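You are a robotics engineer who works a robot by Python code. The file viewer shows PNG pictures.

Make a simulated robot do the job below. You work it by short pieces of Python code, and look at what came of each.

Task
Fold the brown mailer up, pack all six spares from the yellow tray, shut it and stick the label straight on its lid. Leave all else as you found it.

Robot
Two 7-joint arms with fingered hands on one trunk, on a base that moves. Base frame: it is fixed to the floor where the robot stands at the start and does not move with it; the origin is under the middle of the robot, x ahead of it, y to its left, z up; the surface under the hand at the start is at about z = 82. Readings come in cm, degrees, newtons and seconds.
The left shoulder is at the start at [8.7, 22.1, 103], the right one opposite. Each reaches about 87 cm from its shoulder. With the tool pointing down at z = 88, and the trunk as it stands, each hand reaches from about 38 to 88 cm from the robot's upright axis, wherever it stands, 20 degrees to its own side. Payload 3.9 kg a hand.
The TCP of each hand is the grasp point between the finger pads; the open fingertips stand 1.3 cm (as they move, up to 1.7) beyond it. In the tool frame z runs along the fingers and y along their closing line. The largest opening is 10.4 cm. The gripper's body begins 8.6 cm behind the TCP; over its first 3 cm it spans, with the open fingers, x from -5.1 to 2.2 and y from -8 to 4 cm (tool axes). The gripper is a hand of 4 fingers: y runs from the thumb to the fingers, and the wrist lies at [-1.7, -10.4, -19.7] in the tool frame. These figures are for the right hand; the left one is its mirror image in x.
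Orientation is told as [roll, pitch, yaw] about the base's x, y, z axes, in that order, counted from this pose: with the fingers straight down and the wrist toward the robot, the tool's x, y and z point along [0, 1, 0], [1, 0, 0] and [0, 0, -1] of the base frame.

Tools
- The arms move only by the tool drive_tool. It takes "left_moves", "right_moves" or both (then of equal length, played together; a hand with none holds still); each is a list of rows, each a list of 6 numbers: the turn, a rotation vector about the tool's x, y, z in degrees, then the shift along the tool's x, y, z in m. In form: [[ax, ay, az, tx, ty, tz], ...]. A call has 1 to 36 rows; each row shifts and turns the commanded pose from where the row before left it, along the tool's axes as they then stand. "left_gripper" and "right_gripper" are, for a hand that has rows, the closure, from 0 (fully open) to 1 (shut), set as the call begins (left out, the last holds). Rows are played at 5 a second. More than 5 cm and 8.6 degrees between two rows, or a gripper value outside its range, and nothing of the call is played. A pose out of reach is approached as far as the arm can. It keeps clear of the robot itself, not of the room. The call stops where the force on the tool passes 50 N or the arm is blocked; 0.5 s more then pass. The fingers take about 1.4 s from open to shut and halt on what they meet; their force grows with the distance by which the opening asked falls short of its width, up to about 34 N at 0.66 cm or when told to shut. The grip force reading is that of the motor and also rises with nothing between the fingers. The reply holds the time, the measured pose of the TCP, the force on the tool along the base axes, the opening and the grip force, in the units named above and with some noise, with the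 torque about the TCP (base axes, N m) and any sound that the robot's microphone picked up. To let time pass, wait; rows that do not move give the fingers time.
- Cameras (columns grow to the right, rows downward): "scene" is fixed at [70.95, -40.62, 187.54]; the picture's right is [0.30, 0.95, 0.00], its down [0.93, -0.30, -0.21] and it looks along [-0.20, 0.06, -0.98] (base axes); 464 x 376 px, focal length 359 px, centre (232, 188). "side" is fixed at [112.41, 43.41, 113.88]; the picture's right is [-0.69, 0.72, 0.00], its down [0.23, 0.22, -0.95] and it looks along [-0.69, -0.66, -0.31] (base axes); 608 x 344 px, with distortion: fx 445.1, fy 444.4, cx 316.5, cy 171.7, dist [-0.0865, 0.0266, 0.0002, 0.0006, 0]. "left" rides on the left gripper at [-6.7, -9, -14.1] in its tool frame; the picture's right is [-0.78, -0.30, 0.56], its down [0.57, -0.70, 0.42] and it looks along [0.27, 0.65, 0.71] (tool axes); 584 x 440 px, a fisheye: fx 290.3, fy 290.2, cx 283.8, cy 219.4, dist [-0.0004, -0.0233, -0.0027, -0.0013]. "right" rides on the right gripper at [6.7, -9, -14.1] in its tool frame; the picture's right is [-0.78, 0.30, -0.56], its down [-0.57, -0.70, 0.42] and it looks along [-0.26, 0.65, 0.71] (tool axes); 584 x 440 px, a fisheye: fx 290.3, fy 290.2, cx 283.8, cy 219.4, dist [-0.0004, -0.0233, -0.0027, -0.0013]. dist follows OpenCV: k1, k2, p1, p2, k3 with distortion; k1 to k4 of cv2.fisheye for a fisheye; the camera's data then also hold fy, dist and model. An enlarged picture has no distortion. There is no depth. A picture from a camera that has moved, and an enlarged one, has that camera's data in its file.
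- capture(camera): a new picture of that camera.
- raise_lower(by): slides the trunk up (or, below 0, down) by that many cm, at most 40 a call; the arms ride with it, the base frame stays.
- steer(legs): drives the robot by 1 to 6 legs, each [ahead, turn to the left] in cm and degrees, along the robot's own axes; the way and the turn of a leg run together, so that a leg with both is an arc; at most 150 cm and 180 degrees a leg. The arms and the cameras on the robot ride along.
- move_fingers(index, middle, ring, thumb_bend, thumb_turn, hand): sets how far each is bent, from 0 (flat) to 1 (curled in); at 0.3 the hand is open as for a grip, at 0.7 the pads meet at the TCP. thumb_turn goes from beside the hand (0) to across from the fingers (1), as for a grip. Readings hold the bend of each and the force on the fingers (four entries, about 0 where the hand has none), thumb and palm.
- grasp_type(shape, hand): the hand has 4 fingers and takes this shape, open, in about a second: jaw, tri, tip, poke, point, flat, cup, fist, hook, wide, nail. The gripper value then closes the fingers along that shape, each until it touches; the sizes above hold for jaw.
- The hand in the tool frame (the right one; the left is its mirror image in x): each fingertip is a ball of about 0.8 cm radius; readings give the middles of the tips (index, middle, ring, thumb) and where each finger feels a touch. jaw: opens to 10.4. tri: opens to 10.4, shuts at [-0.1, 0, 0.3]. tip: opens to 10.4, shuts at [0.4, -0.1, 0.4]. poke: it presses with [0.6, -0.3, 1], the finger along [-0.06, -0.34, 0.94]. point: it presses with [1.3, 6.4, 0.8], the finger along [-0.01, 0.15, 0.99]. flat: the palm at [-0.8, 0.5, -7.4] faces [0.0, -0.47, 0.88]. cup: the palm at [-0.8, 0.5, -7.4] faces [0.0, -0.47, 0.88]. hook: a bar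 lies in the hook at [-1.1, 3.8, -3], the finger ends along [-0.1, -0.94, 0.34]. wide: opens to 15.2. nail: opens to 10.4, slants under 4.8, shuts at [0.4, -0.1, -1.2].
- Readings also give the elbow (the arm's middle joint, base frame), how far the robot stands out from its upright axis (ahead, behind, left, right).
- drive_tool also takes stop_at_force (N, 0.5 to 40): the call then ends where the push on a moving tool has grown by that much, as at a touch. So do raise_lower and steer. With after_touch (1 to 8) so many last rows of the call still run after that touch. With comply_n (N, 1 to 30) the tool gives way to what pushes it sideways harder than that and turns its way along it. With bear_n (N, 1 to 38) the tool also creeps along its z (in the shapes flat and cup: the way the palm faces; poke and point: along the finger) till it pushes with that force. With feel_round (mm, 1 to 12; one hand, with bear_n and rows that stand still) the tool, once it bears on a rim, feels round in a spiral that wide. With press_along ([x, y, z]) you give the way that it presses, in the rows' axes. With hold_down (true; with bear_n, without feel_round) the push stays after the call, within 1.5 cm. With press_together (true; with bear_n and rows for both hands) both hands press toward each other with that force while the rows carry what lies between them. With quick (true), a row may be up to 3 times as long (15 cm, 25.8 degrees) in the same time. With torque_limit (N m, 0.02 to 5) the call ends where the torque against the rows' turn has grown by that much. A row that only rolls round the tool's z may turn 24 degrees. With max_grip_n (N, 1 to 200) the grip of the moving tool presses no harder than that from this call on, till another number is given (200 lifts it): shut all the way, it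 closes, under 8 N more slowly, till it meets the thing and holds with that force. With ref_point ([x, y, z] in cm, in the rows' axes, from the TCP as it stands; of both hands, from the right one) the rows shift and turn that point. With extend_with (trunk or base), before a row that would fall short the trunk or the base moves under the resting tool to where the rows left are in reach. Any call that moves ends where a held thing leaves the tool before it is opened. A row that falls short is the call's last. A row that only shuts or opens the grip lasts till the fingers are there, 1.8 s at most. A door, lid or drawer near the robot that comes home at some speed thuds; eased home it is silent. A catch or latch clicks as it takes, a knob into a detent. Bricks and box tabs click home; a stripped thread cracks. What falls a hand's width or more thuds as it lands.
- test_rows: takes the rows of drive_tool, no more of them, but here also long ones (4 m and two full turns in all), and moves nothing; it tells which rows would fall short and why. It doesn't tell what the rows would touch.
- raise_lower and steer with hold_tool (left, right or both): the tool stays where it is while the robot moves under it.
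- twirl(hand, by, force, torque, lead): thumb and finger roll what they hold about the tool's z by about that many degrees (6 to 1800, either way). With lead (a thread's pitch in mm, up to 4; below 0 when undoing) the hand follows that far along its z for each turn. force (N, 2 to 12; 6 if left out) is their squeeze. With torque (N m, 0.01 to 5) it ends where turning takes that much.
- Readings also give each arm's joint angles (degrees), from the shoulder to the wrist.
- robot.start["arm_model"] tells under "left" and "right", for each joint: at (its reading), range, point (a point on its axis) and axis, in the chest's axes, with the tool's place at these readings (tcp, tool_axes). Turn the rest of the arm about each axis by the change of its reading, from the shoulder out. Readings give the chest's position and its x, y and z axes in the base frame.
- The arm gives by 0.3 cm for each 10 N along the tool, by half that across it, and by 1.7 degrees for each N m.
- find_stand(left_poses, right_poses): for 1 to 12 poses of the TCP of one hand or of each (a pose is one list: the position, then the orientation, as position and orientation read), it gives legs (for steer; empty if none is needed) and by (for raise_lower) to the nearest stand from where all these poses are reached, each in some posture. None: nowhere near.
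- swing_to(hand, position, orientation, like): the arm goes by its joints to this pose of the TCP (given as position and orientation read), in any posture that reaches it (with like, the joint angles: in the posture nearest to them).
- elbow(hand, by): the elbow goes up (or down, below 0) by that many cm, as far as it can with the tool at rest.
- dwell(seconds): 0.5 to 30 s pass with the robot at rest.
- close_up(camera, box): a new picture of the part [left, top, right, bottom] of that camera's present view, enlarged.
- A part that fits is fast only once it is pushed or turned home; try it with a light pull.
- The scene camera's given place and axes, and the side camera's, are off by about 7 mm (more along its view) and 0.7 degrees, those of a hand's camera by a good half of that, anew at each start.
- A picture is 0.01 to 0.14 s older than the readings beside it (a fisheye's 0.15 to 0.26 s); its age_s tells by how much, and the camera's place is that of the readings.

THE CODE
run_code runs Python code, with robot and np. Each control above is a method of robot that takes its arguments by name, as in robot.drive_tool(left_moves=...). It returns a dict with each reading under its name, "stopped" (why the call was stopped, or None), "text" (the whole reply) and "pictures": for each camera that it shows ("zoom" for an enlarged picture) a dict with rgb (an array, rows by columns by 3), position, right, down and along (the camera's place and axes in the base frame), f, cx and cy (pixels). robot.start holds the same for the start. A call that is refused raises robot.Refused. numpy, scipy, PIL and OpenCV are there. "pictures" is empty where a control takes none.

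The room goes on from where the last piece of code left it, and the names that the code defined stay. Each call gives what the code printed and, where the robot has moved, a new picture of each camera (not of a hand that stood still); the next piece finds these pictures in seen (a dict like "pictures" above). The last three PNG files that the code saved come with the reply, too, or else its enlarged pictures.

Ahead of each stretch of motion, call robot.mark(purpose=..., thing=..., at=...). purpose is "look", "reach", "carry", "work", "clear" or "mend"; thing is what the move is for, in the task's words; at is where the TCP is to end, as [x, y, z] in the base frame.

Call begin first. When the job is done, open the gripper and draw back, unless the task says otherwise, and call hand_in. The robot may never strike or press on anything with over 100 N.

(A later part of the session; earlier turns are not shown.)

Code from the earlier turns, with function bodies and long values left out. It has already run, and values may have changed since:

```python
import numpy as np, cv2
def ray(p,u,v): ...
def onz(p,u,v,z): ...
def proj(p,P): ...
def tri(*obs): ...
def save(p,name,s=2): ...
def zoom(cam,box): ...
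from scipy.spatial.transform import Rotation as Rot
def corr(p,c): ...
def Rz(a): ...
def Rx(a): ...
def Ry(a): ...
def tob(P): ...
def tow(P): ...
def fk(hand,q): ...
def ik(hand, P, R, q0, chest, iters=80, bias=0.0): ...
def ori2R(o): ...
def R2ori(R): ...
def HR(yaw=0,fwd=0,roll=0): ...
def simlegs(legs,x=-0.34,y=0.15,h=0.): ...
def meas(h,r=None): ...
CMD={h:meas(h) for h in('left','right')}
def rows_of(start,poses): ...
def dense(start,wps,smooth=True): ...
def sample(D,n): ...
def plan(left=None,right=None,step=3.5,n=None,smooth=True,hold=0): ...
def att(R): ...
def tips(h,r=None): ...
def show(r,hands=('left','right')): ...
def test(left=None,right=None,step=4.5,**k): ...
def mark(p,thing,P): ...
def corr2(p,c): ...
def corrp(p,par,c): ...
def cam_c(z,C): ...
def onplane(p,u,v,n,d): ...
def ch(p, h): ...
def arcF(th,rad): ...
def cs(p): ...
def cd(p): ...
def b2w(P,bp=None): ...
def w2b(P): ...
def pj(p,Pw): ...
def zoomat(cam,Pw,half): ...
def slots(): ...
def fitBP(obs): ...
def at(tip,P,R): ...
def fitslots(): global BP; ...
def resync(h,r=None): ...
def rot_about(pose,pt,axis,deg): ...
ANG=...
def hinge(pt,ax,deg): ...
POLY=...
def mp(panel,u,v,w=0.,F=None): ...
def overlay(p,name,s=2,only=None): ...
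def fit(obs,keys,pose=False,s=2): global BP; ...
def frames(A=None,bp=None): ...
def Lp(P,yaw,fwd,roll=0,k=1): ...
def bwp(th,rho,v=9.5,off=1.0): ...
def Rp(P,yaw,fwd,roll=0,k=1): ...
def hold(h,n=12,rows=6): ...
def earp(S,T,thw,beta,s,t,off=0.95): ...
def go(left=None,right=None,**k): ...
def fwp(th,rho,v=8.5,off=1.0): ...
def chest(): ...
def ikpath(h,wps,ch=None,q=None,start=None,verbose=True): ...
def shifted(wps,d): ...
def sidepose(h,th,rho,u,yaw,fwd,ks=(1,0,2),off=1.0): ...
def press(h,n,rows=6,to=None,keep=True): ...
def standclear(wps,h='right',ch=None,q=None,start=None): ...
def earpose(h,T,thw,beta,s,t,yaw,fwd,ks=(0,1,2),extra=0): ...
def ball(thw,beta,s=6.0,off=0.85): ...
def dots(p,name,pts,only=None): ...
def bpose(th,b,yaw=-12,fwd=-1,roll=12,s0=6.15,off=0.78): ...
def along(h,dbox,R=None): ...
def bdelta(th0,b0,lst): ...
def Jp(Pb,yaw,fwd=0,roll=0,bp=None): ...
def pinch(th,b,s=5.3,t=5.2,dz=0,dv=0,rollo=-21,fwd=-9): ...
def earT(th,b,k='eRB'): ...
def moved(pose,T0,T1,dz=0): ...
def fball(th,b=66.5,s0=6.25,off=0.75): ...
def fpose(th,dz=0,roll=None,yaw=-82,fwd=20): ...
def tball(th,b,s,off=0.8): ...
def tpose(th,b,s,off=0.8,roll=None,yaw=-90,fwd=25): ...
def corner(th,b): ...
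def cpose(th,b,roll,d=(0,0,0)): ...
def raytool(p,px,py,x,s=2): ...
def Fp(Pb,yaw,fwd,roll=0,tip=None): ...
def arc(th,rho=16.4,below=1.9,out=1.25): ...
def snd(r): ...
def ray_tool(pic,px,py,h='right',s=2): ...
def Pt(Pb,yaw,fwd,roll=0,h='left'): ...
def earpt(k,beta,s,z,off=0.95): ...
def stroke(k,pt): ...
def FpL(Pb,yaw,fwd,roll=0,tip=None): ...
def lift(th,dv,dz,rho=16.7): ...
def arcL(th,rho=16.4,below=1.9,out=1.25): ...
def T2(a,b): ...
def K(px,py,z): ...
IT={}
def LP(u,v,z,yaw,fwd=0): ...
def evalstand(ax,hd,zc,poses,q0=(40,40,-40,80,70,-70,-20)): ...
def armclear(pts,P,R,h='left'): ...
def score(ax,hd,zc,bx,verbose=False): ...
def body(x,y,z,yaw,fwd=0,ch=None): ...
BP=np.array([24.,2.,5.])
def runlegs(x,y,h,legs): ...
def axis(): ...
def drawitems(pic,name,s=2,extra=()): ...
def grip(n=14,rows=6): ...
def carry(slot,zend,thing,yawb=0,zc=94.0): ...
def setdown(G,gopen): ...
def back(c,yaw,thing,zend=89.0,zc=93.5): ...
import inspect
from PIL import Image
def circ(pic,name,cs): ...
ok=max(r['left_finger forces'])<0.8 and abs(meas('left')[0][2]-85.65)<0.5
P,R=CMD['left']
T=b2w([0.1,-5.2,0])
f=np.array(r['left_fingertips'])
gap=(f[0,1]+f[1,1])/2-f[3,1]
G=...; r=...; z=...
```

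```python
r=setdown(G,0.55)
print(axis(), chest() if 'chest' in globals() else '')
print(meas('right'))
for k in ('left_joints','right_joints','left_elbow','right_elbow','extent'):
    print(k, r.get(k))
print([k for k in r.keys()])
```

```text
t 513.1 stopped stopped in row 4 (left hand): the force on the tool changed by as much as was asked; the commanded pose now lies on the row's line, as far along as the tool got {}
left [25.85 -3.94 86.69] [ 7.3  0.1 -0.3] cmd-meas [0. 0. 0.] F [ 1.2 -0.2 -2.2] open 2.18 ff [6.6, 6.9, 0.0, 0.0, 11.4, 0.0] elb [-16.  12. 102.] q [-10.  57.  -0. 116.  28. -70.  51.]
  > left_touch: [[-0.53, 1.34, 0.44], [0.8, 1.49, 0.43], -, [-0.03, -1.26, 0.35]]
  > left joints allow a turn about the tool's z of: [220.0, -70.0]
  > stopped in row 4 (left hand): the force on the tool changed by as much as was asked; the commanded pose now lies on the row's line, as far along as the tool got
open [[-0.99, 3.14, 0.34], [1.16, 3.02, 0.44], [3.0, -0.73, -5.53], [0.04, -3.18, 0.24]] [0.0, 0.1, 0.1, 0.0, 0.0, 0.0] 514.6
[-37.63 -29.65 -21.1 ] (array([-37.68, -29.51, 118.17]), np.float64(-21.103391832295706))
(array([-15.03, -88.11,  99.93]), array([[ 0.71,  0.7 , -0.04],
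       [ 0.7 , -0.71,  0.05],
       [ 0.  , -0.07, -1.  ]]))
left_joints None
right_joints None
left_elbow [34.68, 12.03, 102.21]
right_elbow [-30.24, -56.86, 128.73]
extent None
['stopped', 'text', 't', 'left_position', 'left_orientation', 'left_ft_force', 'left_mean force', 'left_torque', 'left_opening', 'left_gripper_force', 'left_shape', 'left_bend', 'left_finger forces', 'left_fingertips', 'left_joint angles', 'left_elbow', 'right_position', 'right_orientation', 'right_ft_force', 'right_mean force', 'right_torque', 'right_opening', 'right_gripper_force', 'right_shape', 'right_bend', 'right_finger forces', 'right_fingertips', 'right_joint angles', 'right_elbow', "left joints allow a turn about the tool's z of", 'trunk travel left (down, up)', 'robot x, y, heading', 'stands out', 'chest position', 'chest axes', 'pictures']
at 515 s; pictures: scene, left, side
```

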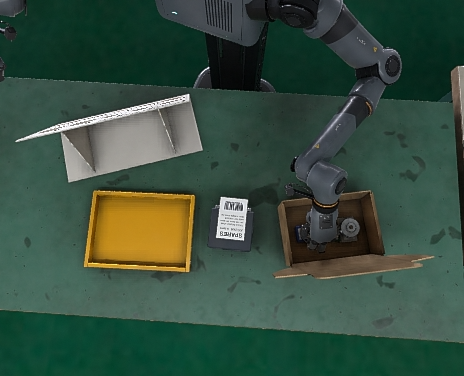

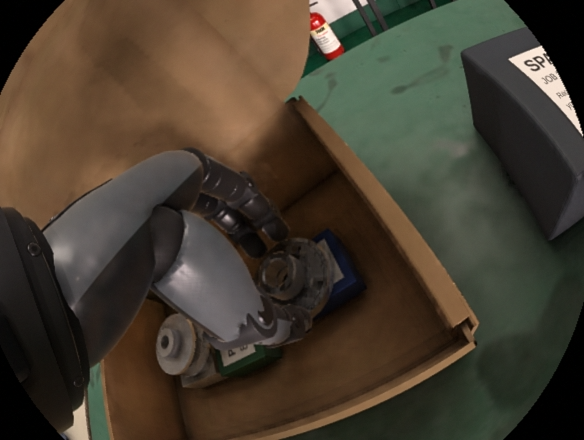

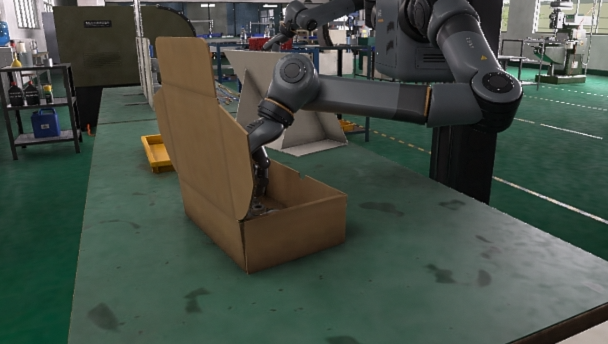

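```python
names=[k for k,v in globals().items() if inspect.isfunction(v) and v.__module__ in (None,'__main__') or (inspect.isfunction(v) and k in ('ikpath','HR'))]
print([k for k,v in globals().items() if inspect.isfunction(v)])
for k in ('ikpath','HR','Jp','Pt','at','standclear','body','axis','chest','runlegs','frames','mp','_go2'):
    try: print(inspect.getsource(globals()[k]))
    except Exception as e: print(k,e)
print({k:np.round(np.array(v),2).tolist() for k,v in POLY.items()}); print(ANG)
for h in ('left',):
    for j in robot.start['arm_model'][h]['joints'] if 'joints' in robot.start['arm_model'][h] else [robot.start['arm_model'][h]]: print(j)
print(r['trunk travel left (down, up)'], r['stands out'])
```

```text
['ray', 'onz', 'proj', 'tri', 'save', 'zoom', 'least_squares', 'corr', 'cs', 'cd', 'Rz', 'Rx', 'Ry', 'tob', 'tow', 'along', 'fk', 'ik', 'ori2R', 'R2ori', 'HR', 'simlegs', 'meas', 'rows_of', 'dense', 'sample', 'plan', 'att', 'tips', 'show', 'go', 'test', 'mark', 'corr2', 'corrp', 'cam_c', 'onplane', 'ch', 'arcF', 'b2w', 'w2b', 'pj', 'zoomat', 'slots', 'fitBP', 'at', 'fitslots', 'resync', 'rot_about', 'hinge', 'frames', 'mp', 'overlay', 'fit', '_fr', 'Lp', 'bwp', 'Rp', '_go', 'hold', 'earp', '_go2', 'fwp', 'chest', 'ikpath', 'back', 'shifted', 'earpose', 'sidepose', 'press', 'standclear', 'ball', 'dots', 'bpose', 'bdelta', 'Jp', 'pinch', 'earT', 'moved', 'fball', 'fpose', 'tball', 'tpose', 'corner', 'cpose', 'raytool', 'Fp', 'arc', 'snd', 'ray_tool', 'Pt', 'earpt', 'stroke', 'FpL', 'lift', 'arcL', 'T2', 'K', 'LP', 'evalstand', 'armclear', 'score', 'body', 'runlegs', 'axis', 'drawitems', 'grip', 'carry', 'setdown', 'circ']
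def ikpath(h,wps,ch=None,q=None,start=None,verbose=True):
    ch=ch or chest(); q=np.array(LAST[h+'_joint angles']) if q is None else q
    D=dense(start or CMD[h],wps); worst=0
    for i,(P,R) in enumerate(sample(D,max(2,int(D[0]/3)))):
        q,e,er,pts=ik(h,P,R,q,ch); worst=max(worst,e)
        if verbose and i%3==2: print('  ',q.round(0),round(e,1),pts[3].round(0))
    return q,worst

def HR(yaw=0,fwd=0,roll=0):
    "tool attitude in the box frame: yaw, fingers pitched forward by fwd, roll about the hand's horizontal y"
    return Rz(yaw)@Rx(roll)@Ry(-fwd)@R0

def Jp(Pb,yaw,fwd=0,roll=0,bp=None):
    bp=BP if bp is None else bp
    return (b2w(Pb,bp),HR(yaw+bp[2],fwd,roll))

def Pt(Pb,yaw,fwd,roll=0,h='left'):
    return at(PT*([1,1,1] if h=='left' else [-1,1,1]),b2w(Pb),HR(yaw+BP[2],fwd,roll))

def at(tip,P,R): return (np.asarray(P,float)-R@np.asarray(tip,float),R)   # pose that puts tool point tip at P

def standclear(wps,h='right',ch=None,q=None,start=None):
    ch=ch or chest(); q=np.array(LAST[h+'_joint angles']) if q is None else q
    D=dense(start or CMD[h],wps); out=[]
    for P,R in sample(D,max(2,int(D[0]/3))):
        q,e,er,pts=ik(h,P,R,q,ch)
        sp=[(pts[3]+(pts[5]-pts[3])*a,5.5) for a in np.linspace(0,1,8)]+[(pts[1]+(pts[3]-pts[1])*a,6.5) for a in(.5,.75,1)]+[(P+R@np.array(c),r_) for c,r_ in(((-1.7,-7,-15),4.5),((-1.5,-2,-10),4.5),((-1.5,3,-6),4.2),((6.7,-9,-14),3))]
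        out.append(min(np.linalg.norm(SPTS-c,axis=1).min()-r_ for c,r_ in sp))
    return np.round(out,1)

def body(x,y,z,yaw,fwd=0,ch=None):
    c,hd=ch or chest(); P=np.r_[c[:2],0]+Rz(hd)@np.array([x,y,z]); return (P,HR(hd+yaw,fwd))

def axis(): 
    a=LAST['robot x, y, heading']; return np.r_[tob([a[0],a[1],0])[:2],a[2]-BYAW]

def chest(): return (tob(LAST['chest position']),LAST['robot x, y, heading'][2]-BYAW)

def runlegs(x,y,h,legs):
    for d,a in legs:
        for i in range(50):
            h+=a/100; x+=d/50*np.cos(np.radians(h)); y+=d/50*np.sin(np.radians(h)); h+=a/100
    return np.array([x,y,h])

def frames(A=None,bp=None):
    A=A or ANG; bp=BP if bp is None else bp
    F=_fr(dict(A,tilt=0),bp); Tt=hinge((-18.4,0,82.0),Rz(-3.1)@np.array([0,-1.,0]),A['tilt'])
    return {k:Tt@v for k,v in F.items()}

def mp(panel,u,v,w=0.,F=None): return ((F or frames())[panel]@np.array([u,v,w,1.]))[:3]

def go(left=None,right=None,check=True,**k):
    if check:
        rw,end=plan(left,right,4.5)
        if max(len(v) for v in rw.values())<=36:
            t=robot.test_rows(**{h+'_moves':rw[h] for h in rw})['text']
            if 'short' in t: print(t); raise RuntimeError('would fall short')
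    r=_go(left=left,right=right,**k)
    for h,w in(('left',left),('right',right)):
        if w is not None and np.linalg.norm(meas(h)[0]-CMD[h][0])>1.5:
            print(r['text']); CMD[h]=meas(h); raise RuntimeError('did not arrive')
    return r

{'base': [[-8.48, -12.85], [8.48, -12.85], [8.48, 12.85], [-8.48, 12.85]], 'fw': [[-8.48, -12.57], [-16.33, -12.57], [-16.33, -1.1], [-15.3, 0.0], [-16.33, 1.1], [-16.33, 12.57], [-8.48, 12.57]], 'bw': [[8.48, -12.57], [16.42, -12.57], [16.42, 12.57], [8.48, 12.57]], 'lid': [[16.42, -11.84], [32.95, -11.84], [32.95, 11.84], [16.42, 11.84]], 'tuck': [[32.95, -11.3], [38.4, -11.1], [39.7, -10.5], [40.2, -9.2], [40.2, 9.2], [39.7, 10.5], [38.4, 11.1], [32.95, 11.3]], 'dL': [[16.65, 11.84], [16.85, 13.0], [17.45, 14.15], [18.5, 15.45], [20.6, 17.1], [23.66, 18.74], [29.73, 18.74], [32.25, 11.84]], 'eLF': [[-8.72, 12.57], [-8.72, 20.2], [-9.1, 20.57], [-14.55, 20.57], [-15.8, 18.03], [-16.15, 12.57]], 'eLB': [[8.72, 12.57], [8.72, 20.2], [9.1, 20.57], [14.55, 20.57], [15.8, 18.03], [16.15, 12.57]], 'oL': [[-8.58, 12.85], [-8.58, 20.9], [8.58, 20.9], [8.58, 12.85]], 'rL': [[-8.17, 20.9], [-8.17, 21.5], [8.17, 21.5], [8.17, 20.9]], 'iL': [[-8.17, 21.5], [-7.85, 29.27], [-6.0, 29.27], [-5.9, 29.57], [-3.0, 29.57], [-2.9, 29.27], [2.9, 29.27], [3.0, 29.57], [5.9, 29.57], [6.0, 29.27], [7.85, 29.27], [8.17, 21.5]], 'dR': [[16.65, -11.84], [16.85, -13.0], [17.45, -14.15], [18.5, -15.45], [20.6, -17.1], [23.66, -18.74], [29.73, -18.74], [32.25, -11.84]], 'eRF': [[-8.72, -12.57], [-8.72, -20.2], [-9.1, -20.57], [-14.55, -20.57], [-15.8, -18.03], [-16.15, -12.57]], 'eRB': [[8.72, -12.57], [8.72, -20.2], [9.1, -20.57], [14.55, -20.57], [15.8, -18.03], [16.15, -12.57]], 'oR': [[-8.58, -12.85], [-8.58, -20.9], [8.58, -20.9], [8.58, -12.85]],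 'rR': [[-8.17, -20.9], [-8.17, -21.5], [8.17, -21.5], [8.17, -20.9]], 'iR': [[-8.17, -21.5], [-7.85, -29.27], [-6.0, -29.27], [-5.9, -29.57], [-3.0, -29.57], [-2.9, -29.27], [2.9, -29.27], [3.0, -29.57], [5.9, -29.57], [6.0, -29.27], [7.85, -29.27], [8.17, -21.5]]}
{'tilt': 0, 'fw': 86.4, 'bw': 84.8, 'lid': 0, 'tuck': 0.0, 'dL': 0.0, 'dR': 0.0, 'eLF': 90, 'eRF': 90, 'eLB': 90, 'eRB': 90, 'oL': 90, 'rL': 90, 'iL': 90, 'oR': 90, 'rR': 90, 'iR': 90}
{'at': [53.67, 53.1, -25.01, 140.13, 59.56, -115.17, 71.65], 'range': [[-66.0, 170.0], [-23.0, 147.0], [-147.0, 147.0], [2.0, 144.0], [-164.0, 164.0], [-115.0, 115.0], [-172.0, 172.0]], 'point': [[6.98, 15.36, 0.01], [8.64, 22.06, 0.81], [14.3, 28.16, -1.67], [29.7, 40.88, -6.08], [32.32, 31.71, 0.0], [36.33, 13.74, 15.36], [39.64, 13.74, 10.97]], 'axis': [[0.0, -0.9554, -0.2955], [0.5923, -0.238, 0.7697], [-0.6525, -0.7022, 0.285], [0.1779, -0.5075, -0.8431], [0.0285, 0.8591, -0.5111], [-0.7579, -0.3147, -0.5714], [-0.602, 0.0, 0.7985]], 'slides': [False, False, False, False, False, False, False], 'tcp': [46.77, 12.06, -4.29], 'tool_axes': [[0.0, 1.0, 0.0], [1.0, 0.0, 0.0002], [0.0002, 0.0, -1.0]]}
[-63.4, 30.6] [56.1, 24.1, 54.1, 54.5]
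at 515 s; pictures: none, as the robot has not moved
```

```python
zs=zoomat('side',b2w([6,0,98]),130); overlay(zs,'a.png',only=['lid','tuck','dL','dR','bw','fw'])
zc=zoomat('scene',b2w([4,0,96]),85); overlay(zc,'b.png',only=['lid','tuck','dL','dR','bw','fw','rL','rR'])
```

```text
at 515 s; pictures: a.png, b.png
```

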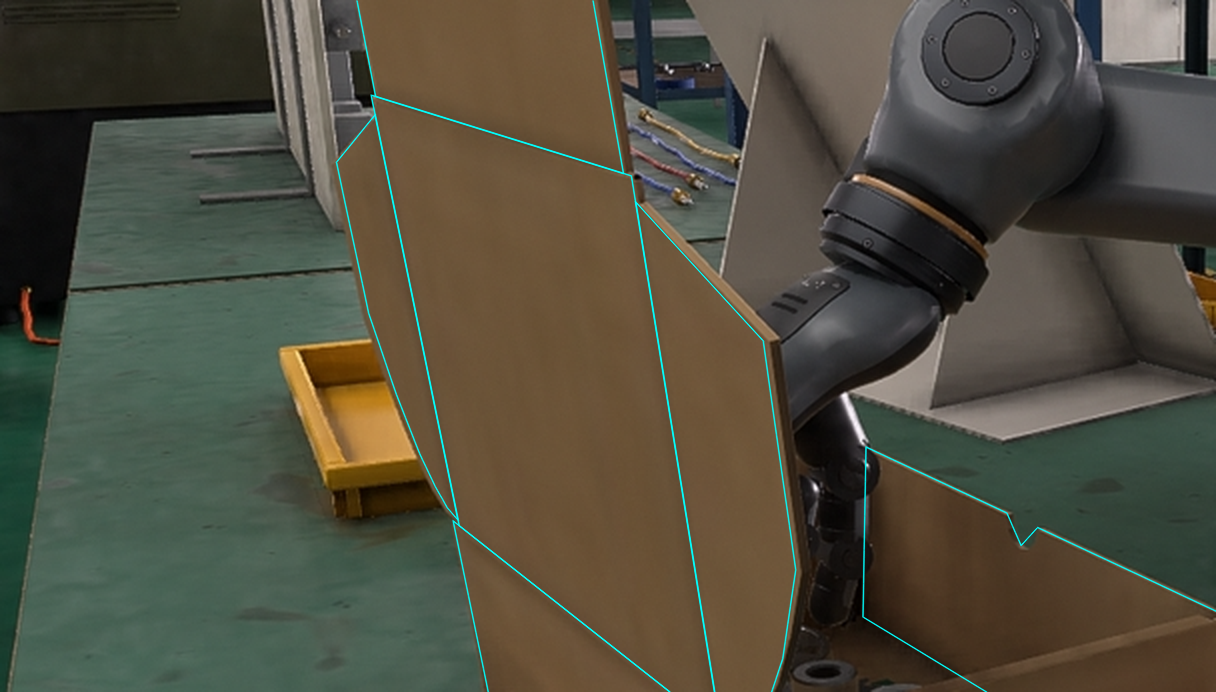

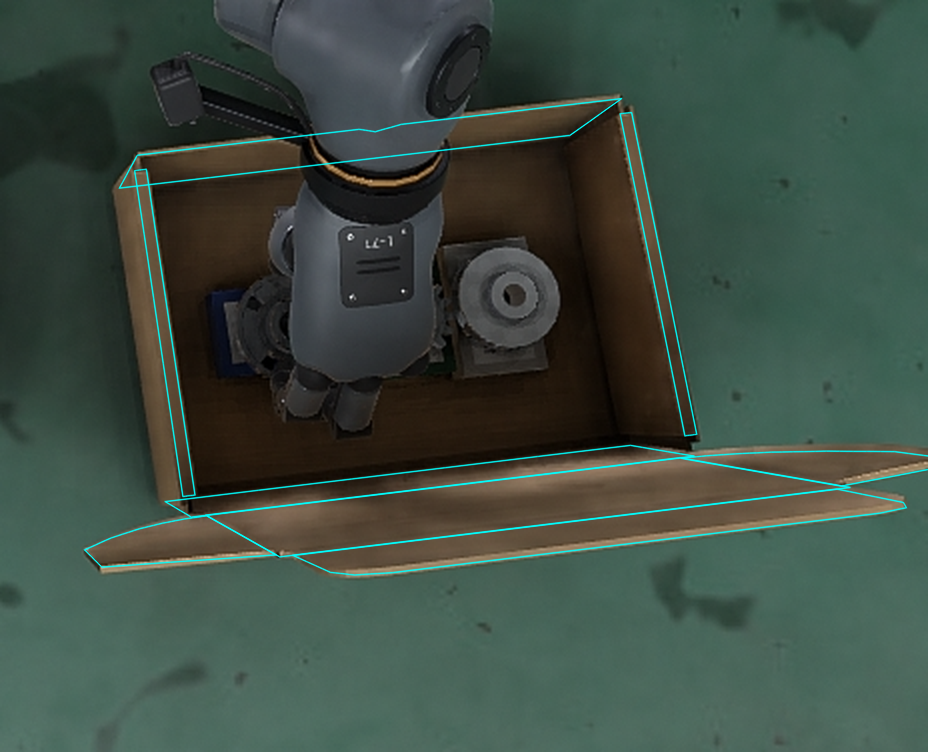

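```python
def tuckpose(tau,fwd,d=3.4,v=0.0,lid=None,tipz=0.35):
    A=dict(ANG,tuck=tau); 
    if lid is not None: A['lid']=lid
    X=mp('tuck',32.95+d,v,0,frames(A)); R=HR(BP[2],fwd,0)
    return (X-R@np.array([0,0,tipz]),R)
P,R=CMD['left']; Pb=w2b(P); print(Pb)
G0=tuckpose(0,28,v=-1.0); print(w2b(G0[0]), w2b(tuckpose(55,83)[0]))
W=[Jp([Pb[0],Pb[1],91.5],0,0),Jp([0.5,-3.5,101],0,14),Jp([3.0,-2,111.5],0,28),Jp([7.0,-1.2,115.0],0,30),Jp([10.6,-1,114.4],0,28),G0]
q,e=ikpath('left',W); print(e); test(left=W)
W2=[tuckpose(t,28+t,v=-1) for t in (10,20,30,40,50,56)]
q,e=ikpath('left',W2,q=q,start=G0); print(q,e)
test(left=W+W2)
```

```text
[ 0.12 -5.09 86.68]
[ 10.84  -1.   110.21] [  7.75  -0.   108.76]
   [-13.  60.  11. 125.  31. -75.  51.] 0.0 [-16.  13. 104.]
   [-15.  60.  22. 131.  28. -74.  49.] 0.0 [-17.  14. 105.]
   [ -8.  66.  26. 125.  30. -70.  47.] 0.0 [-14.  14. 107.]
   [ -3.  67.  16. 113.  28. -62.  47.] 0.0 [-12.  13. 108.]
0.0011296677898936373
every row is in reach
left fingertips at the last pose, as now bent (base frame): [[83.0, -16.2, 111.2], [83.4, -14.1, 111.2], [77.7, -11.1, 114.7], [77.7, -14.1, 108.4]]
   [-10.  54.  17. 117.   2. -47.  54.] 0.0 [-16.  12. 102.]
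   [ -9.  33.  18. 114. -28. -27.  59.] 0.0 [-19.   5.  94.]
   [  5.  -1.  37. 106. -54.   9.  53.] 0.0 [-18. -12.  90.]
[ 11.68  -7.47  44.21 102.92 -52.5   20.55  45.18] 0.0029109848101791687
every row is in reach
left fingertips at the last pose, as now bent (base frame): [[77.7, -15.2, 111.6], [78.1, -13.1, 111.6], [72.4, -10.0, 108.5], [77.2, -14.0, 105.4]]
at 515 s; pictures: scene, side
```

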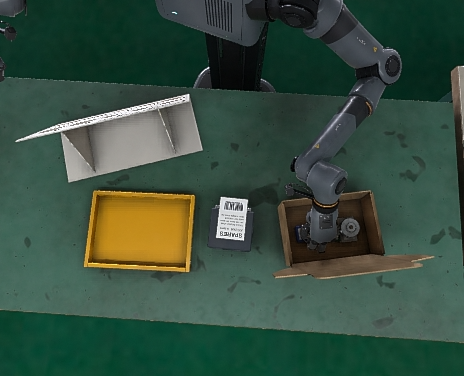

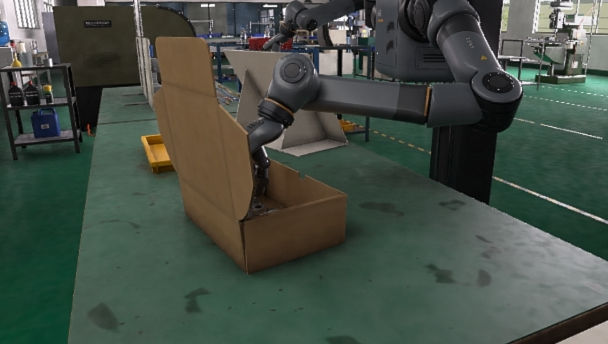

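```python
mark('clear','flange',b2w([Pb[0]-0.3,Pb[1],92.5]))
r=go(left=[Jp([Pb[0]-0.3,Pb[1],92.5],0,3)],n=2,quiet=True)
mark('reach','tuck of the mailer lid',G0[0])
LAST=robot.grasp_type(shape='jaw',hand='left'); CMD['left']=meas('left')
W=[Jp([-0.8,-3.5,102],0,17),Jp([1.5,-2,111],0,28),Jp([6.0,-1.2,113.6],0,29),Jp([10.2,-1,113.0],0,28),G0]
r=go(left=W,step=3.5,lg=0.3)
p=robot.capture(camera='left')['pictures']['left']; overlay(p,'l.png',only=['lid','tuck','dL','dR'])
zs=zoomat('side',b2w([8,0,110]),80); overlay(zs,'a.png',only=['lid','tuck','dL','dR'])
```

```text
t 519.1 stopped None {}
left [ 35.91   1.41 110.41] [ 7.1 28.1  0.3] cmd-meas [ 0.07  0.05 -0.2 ] F [-0.   0.4 -0.1] open 7.21 ff [0.0, 0.0, 0.1, 0.0, 0.0, 0.0] elb [-11.  13. 108.] q [ -2.  67.  15. 113.  27. -62.  47.]
  > left joints allow a turn about the tool's z of: [210.0, -80.0]
at 519 s; pictures: scene, left, side, l.png, a.png
```

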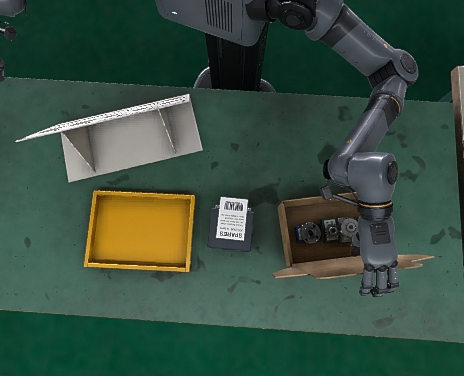

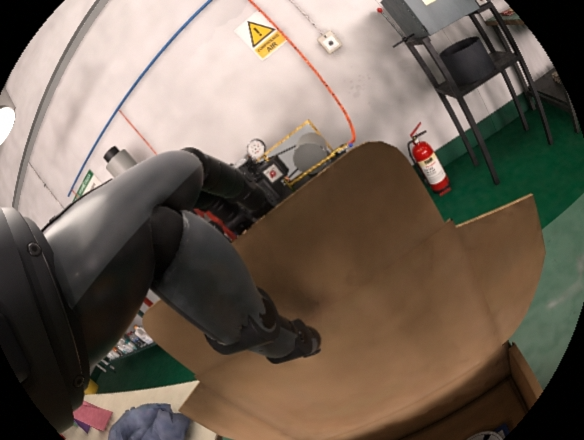

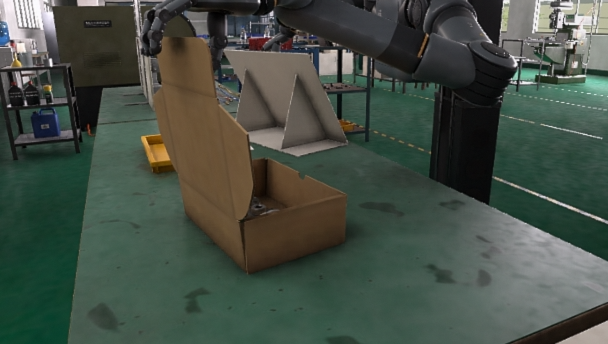

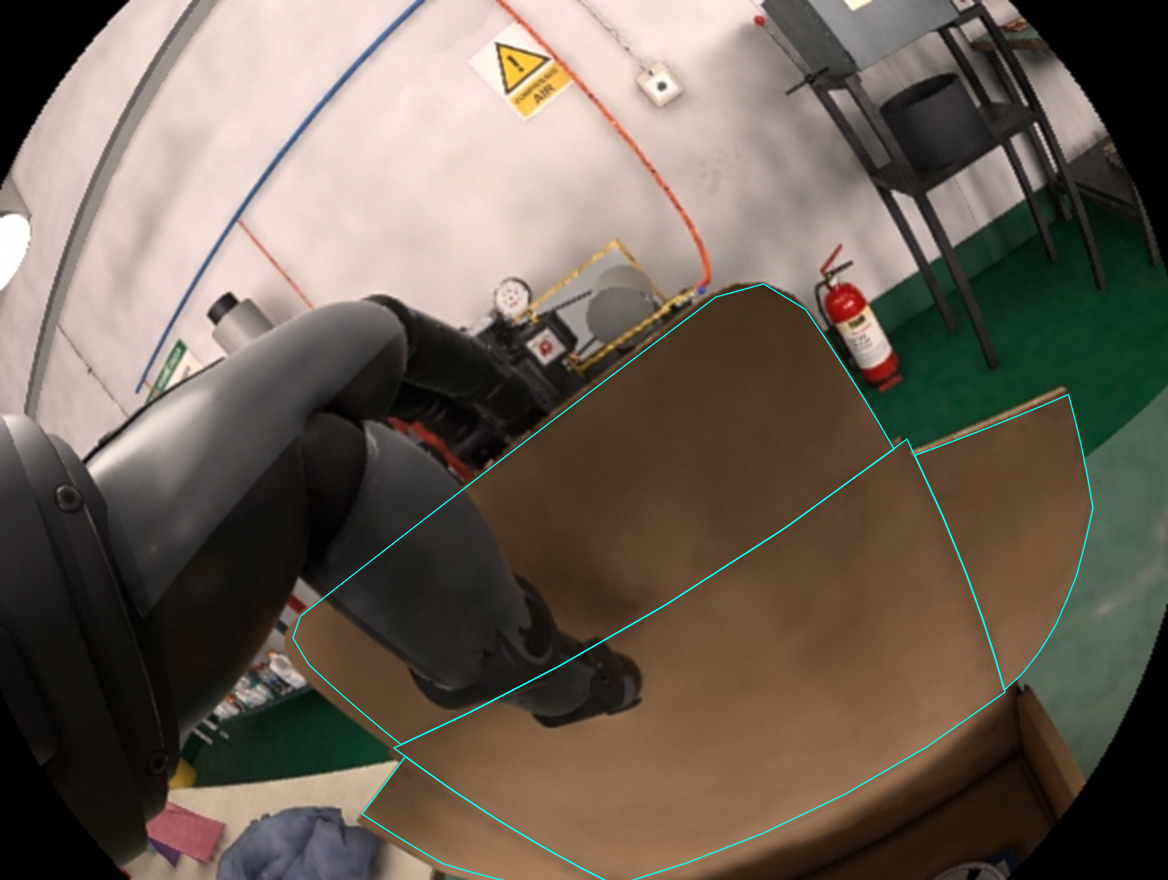

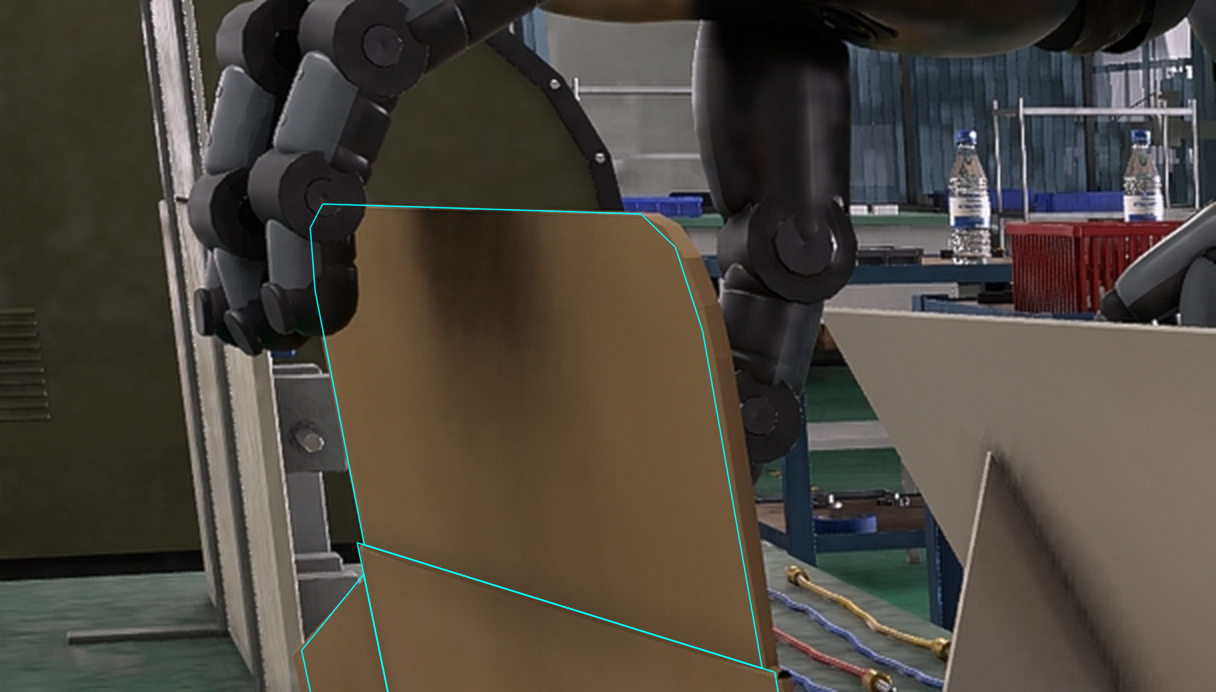

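```python
mark('work','tuck of the mailer lid',tuckpose(55,83,v=-1)[0])
r=grip(20)
print(r['left_bend'], r['left_torque'])
zs=zoomat('side',b2w([8,0,110]),80); overlay(zs,'a.png',only=['lid','tuck','dL','dR'])
```

```text
t 522.8 stopped None {}
left [ 36.     1.46 110.09] [ 7.  27.7  0.2] cmd-meas [-0.02  0.    0.12] F [-0.4  0.2 -0.7] open 0.34 ff [7.6, 3.0, 3.9, 0.0, 15.8, 0.0] elb [-11.  13. 108.] q [ -2.  67.  15. 113.  28. -63.  46.]
  > left_mean force: [-0.16, -0.12, 0.18]
  > left_touch: [[-0.77, -0.1, 0.05], [1.01, -0.15, 0.12], [3.01, -0.03, -0.25], [0.0, -0.67, 0.54]]
  > right_mean force: [0.02, -0.11, 0.1]
  > left joints allow a turn about the tool's z of: [210.0, -80.0]
tips [[-0.58, 0.4, 0.15], [1.02, 0.39, 0.2], [3.02, 0.33, 0.05], [-0.07, -1.12, 0.27]] grip 20.0
[0.71, 0.71, 0.71, 0.66, 1.0] [-0.01, 0.18, -0.1]
at 523 s; pictures: scene, left, side, a.png
```

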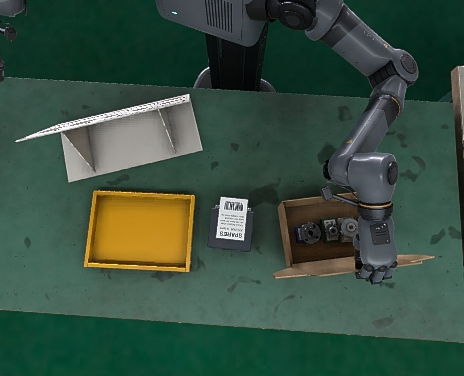

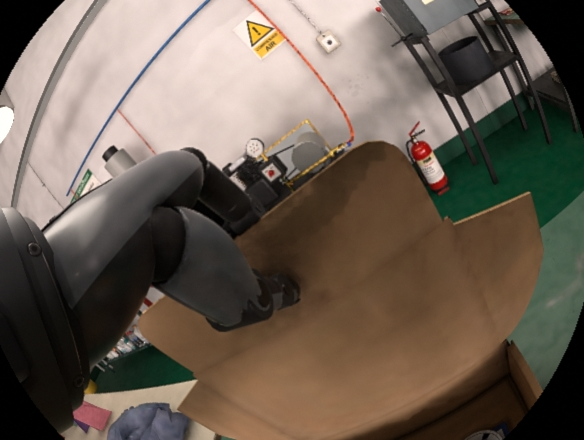

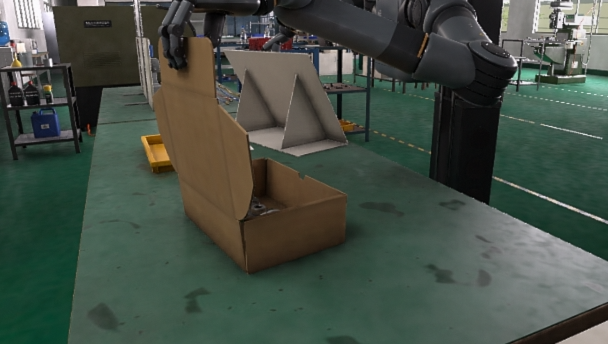

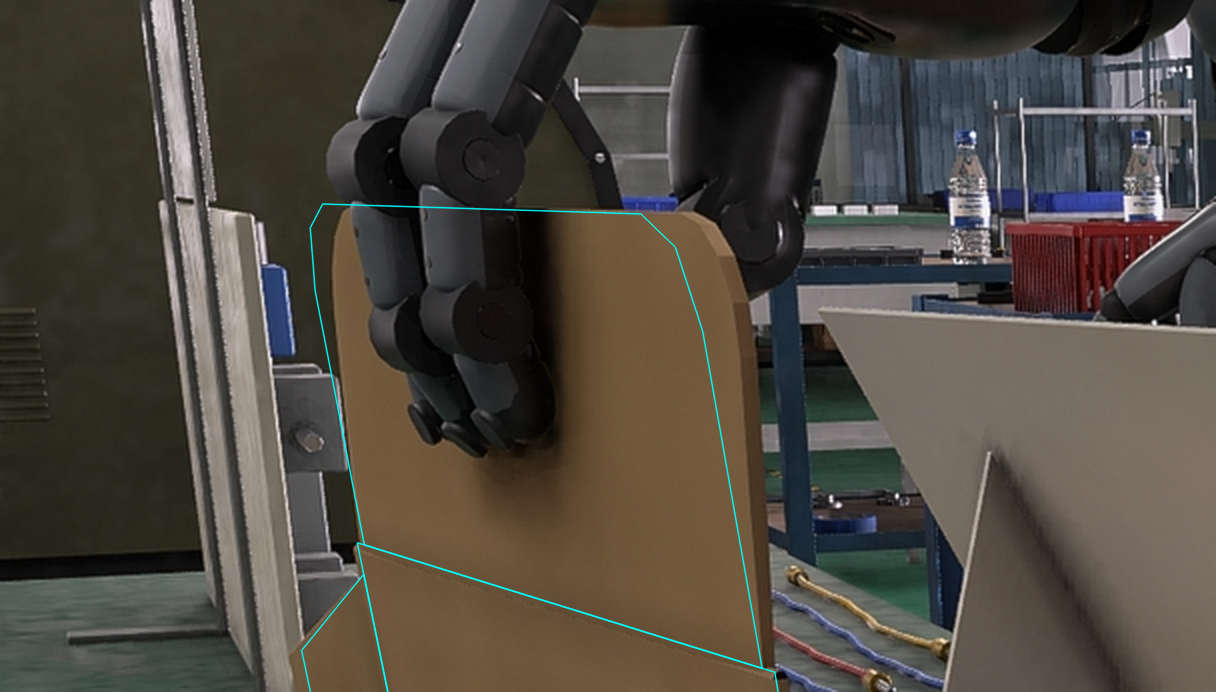

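```python
W=[tuckpose(t,f,v=-1) for t,f in ((6,38),(15,49),(25,60))]
r=go(left=W,n=7,check=False)
print(r['left_bend'], r['left_torque'], r['left_fingertips'], snd(r))
ANG['tuck']=25
zs=zoomat('side',b2w([8,0,103]),130); overlay(zs,'a.png',only=['lid','tuck','dL','dR','bw'])
```

```text
t 525.2 stopped None {}
left [ 34.45   1.32 110.  ] [ 7.4 59.2  0.1] cmd-meas [-0.05 -0.06 -0.11] F [-0.4  0.4 -0.8] open 0.3 ff [9.3, 3.6, 4.3, 0.0, 19.9, 0.0] elb [-18.   6.  95.] q [ -8.  36.  18. 115. -23. -31.  56.]
  > left_touch: [[-1.0, 1.63, -3.09], [1.05, -0.11, -0.08], [3.0, -0.08, -0.26], [0.05, -0.73, 0.5]]
  > left joints allow a turn about the tool's z of: [310.0, -360.0]
[]
[0.71, 0.71, 0.71, 0.66, 1.0] [0.12, 0.37, -0.04] [[-0.76, 0.39, 0.31], [1.02, 0.39, 0.2], [3.08, 0.44, 0.09], [-0.07, -1.12, 0.27]] None
at 525 s; pictures: scene, left, side, a.png
```

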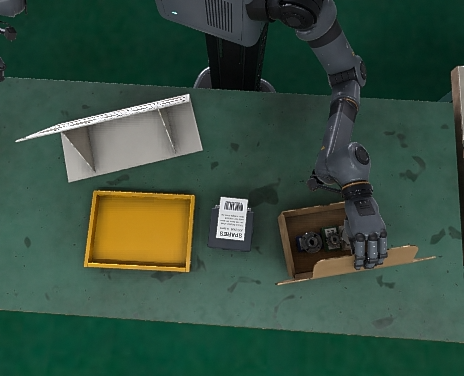

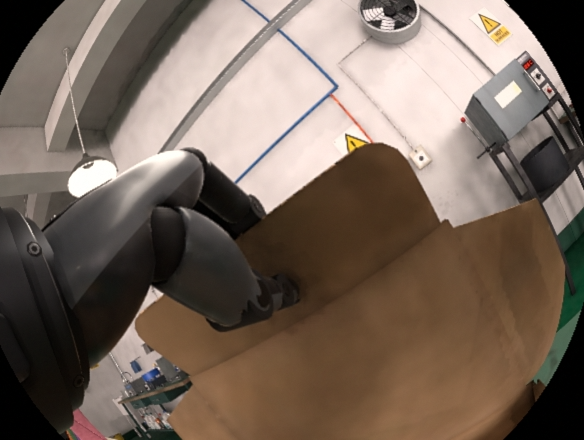

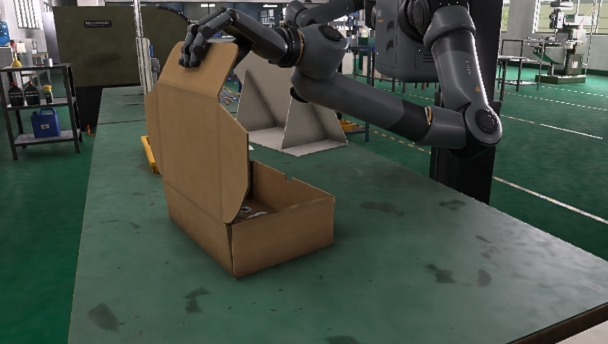

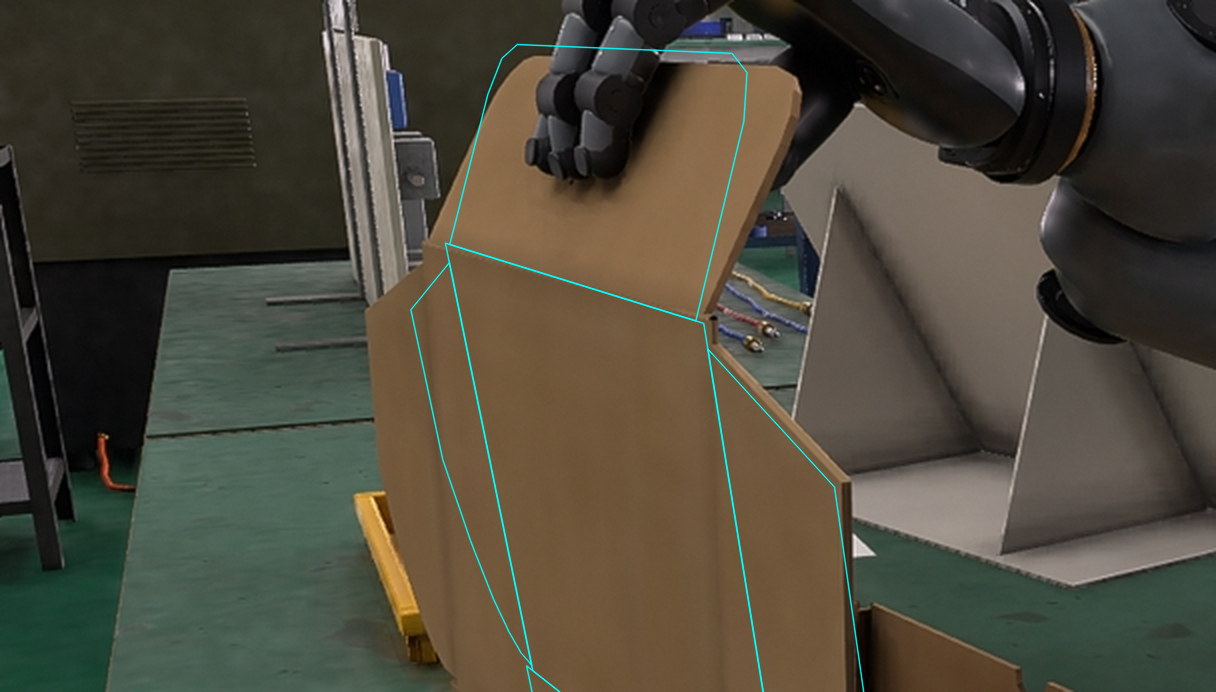

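```python
ps=robot.capture(camera='side')['pictures']['side']
zs=zoomat('side',b2w([4,0,96]),240); overlay(zs,'a.png',only=['lid','tuck','dL','dR','bw','fw','oL'])
zc=zoomat('scene',b2w([4,0,96]),95); overlay(zc,'b.png',only=['lid','tuck','dL','dR','bw','fw','rL','rR'])
print(r['right_torque'])
```

```text
[-0.01, 0.01, 0.01]
at 525 s; pictures: a.png, b.png
```

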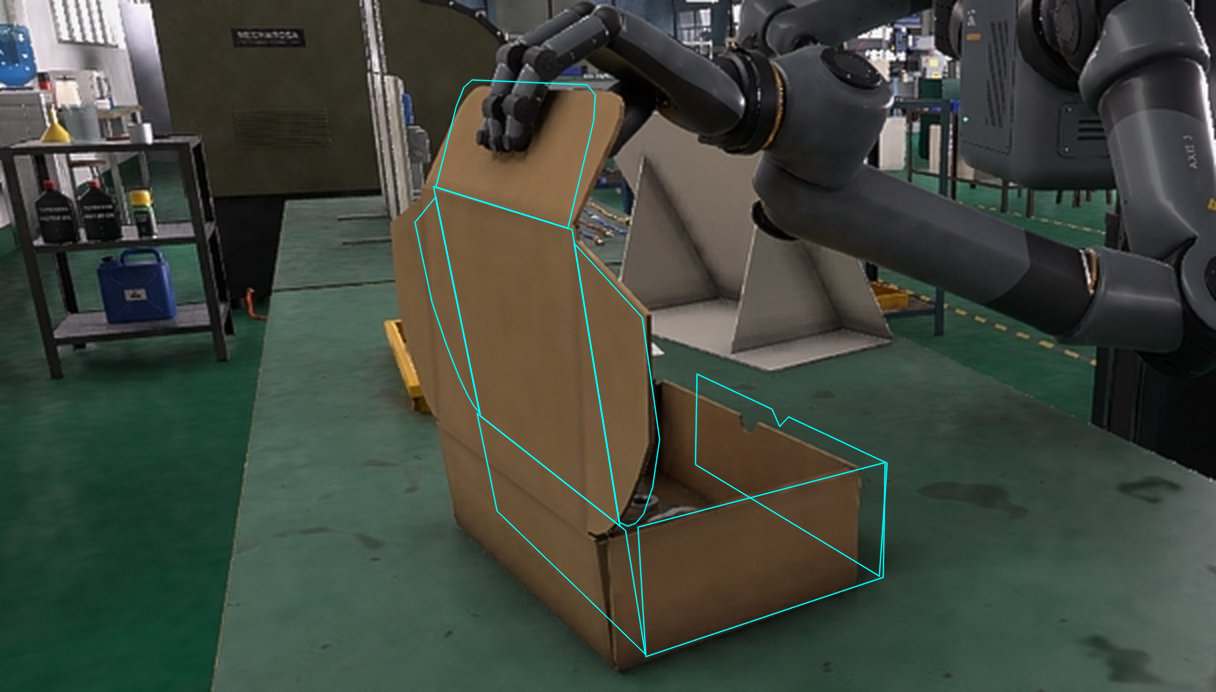

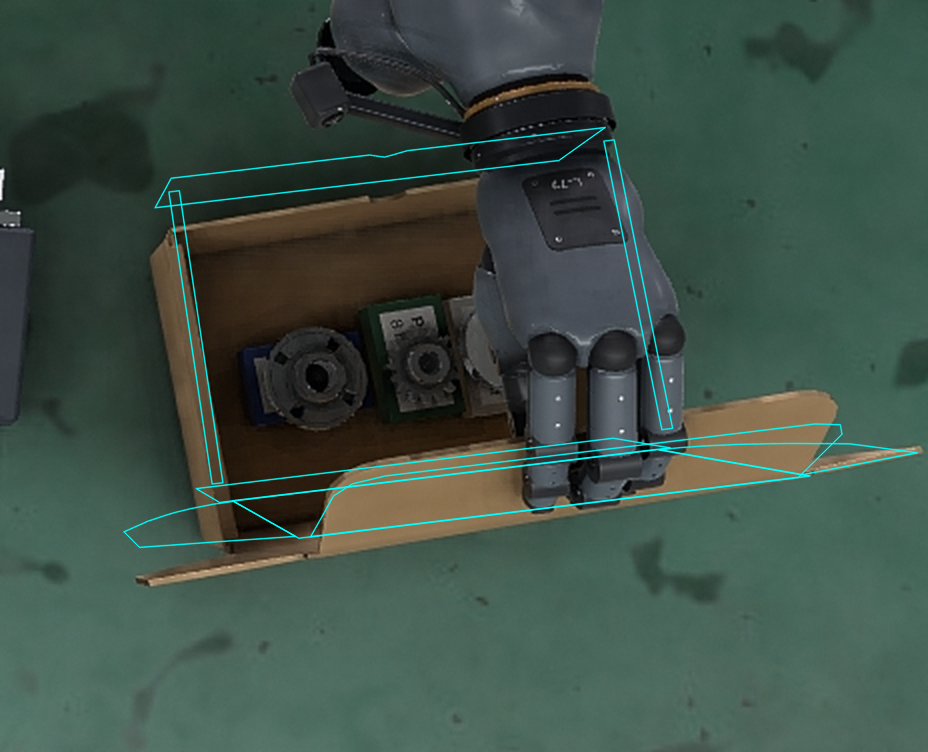

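```python
obs=[(zs,618,671,'base',8.48,12.85),(zs,857,584,'base',-8.48,12.85),(zs,456,521,'base',8.48,-12.85),(zs,662,380,'fw',-16.33,-12.57),(zs,437,423,'bw',16.42,-12.57),(zs,596,540,'bw',16.42,12.57),
(zs,573,225,'lid',32.95,11.84),(zs,647,316,'dL',29.73,18.74),(zs,392,220,'dR',29.73,-18.74),
(zc,150,585,'dR',29.73,-18.74),(zc,921,450,'dL',29.73,18.74),(zc,150,258,'base',-8.48,-12.85),(zc,170,232,'fw',-16.33,-12.57),(zc,366,465,'tuck',40.2,-9.2),(zc,806,392,'tuck',40.2,9.2),(zs,607,92,'tuck',40.2,9.2),(zs,484,86,'tuck',40.2,-9.2)]
fit(obs,['bw','lid','tuck','fw'],pose=True)
overlay(zs,'a.png',only=['lid','tuck','dL','dR','bw','fw','oL']); overlay(zc,'b.png',only=['lid','tuck','dL','dR','bw','fw','rL','rR'])
```

```text
{'bw': 85.6, 'lid': 6.0, 'tuck': 29.5, 'fw': 86.2} [27.58  1.24  9.71] res [-0.02 -0.2  -0.26 -0.13  0.02 -0.09 -0.11 -0.16  0.02 -0.14 -0.01 -0.03  0.12  0.15 -0.12  0.02  0.05  0.26 -0.05 -0.2   0.04  0.06 -0.06 -0.
 -0.06 -0.07  0.66 -0.06 -0.17  0.07  0.24  0.16 -0.26  0.16]
at 525 s; pictures: a.png, b.png
```

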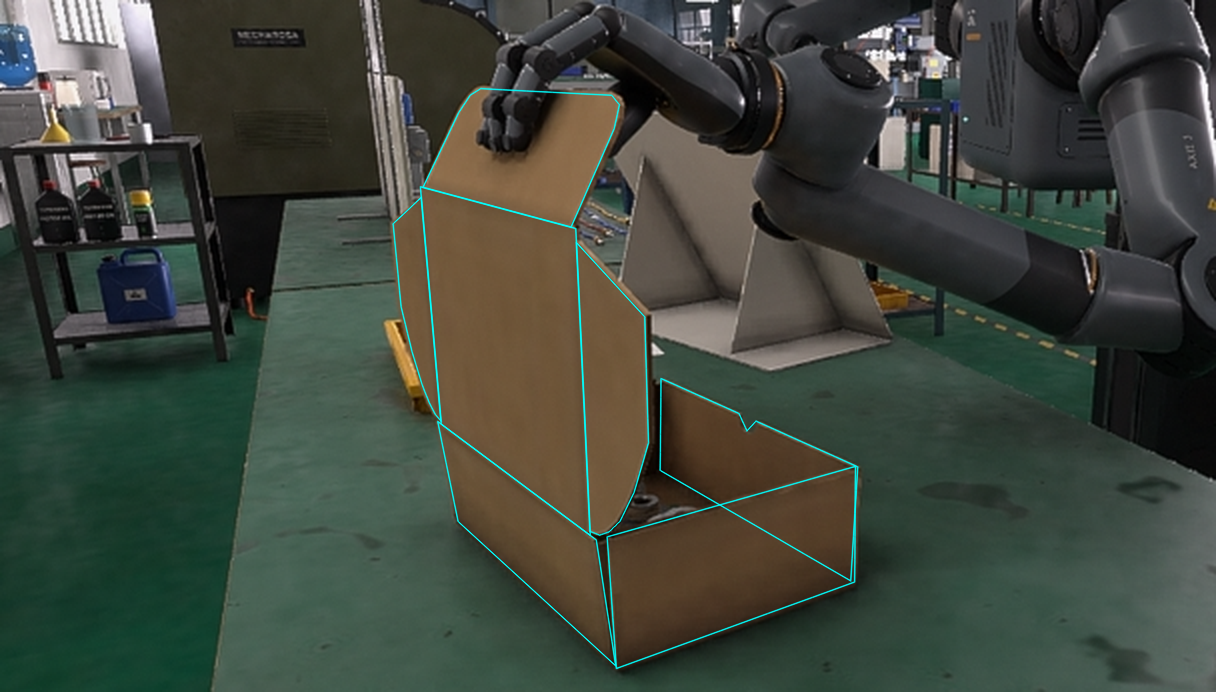

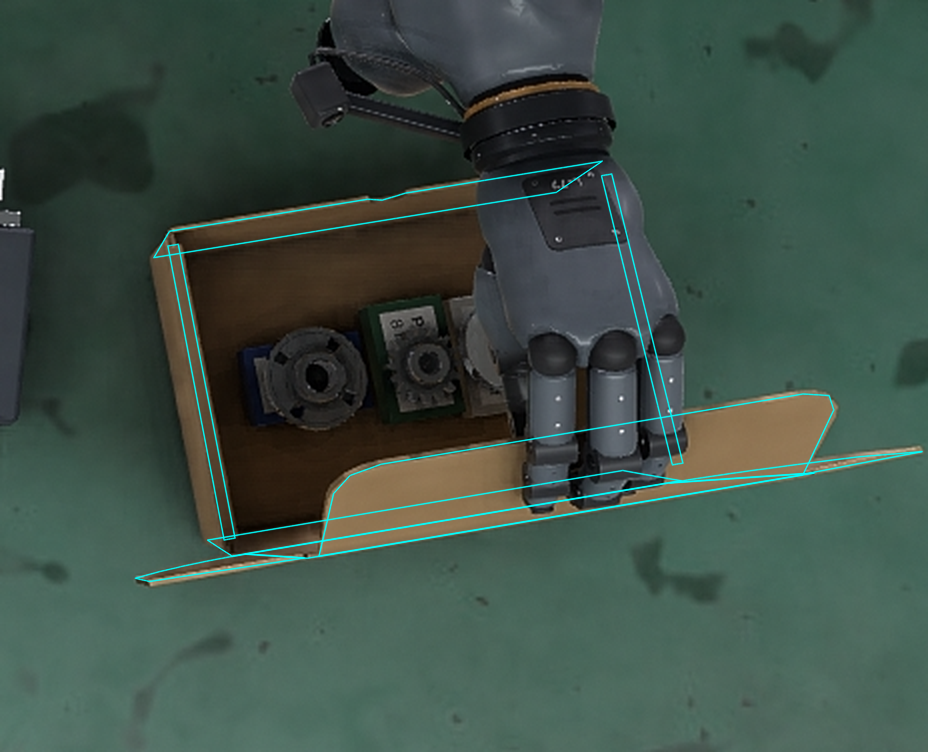

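```python
P,R=meas('left'); F=frames(); X=np.linalg.inv(F['tuck'])@np.r_[P,1]; print('TCP in tuck frame',X)
c0=mp('lid',32.95,0); ax=Rz(BP[2])@np.array([0,-1.,0])
def rotab(pose,c,ax,deg):
    M=Rot.from_rotvec(np.radians(deg)*np.asarray(ax)/np.linalg.norm(ax)).as_matrix(); return (c+M@(pose[0]-c),M@pose[1])
W=[rotab(CMD['left'],c0,ax,a) for a in (7,14,21,28)]
print([ (w2b(w[0]).round(1),att(w[1]).round(0)) for w in W])
ch=chest()
for dz in (0,8,14,18):
    c2=(ch[0]+[0,0,dz],ch[1]); q=np.array(LAST['left_joint angles'])
    for k in np.linspace(0,1,6): q,e,er,pts=ik('left',*CMD['left'],q,(ch[0]+[0,0,dz*k],ch[1]))
    print(dz,pts[3].round(0),end=' -> ')
    for w in W: q,e,er,pts=ik('left',*w,q,c2)
    print(q.round(0),round(e,1),pts[3].round(0))
```

```text
TCP in tuck frame [36.82 -1.08 -0.18  1.  ]
[(array([  6.3,  -1.1, 109.6]), array([ 7., 67.,  0.])), (array([  6. ,  -1.1, 109.3]), array([ 7., 74.,  1.])), (array([  5.7,  -1.1, 109. ]), array([ 7., 81.,  1.])), (array([  5.4,  -1.1, 108.6]), array([ 8., 88.,  1.]))]
0 [-18.   6.  95.] -> [ 14.  -9.  47. 100. -48.  27.  38.] 0.0 [-16. -17.  91.]
8 [-20.  -1.  99.] -> [ 15. -12.  51.  90. -42.  38.  28.] 0.0 [-16. -18.  99.]
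14 [-21.  -7. 104.] -> [ 16. -11.  54.  80. -38.  47.  22.] 0.0 [-16. -18. 105.]
18 [-20. -11. 107.] -> [ 16.  -9.  55.  72. -35.  53.  19.] 0.0 [-15. -17. 109.]
at 525 s; pictures: none, as the robot has not moved
```

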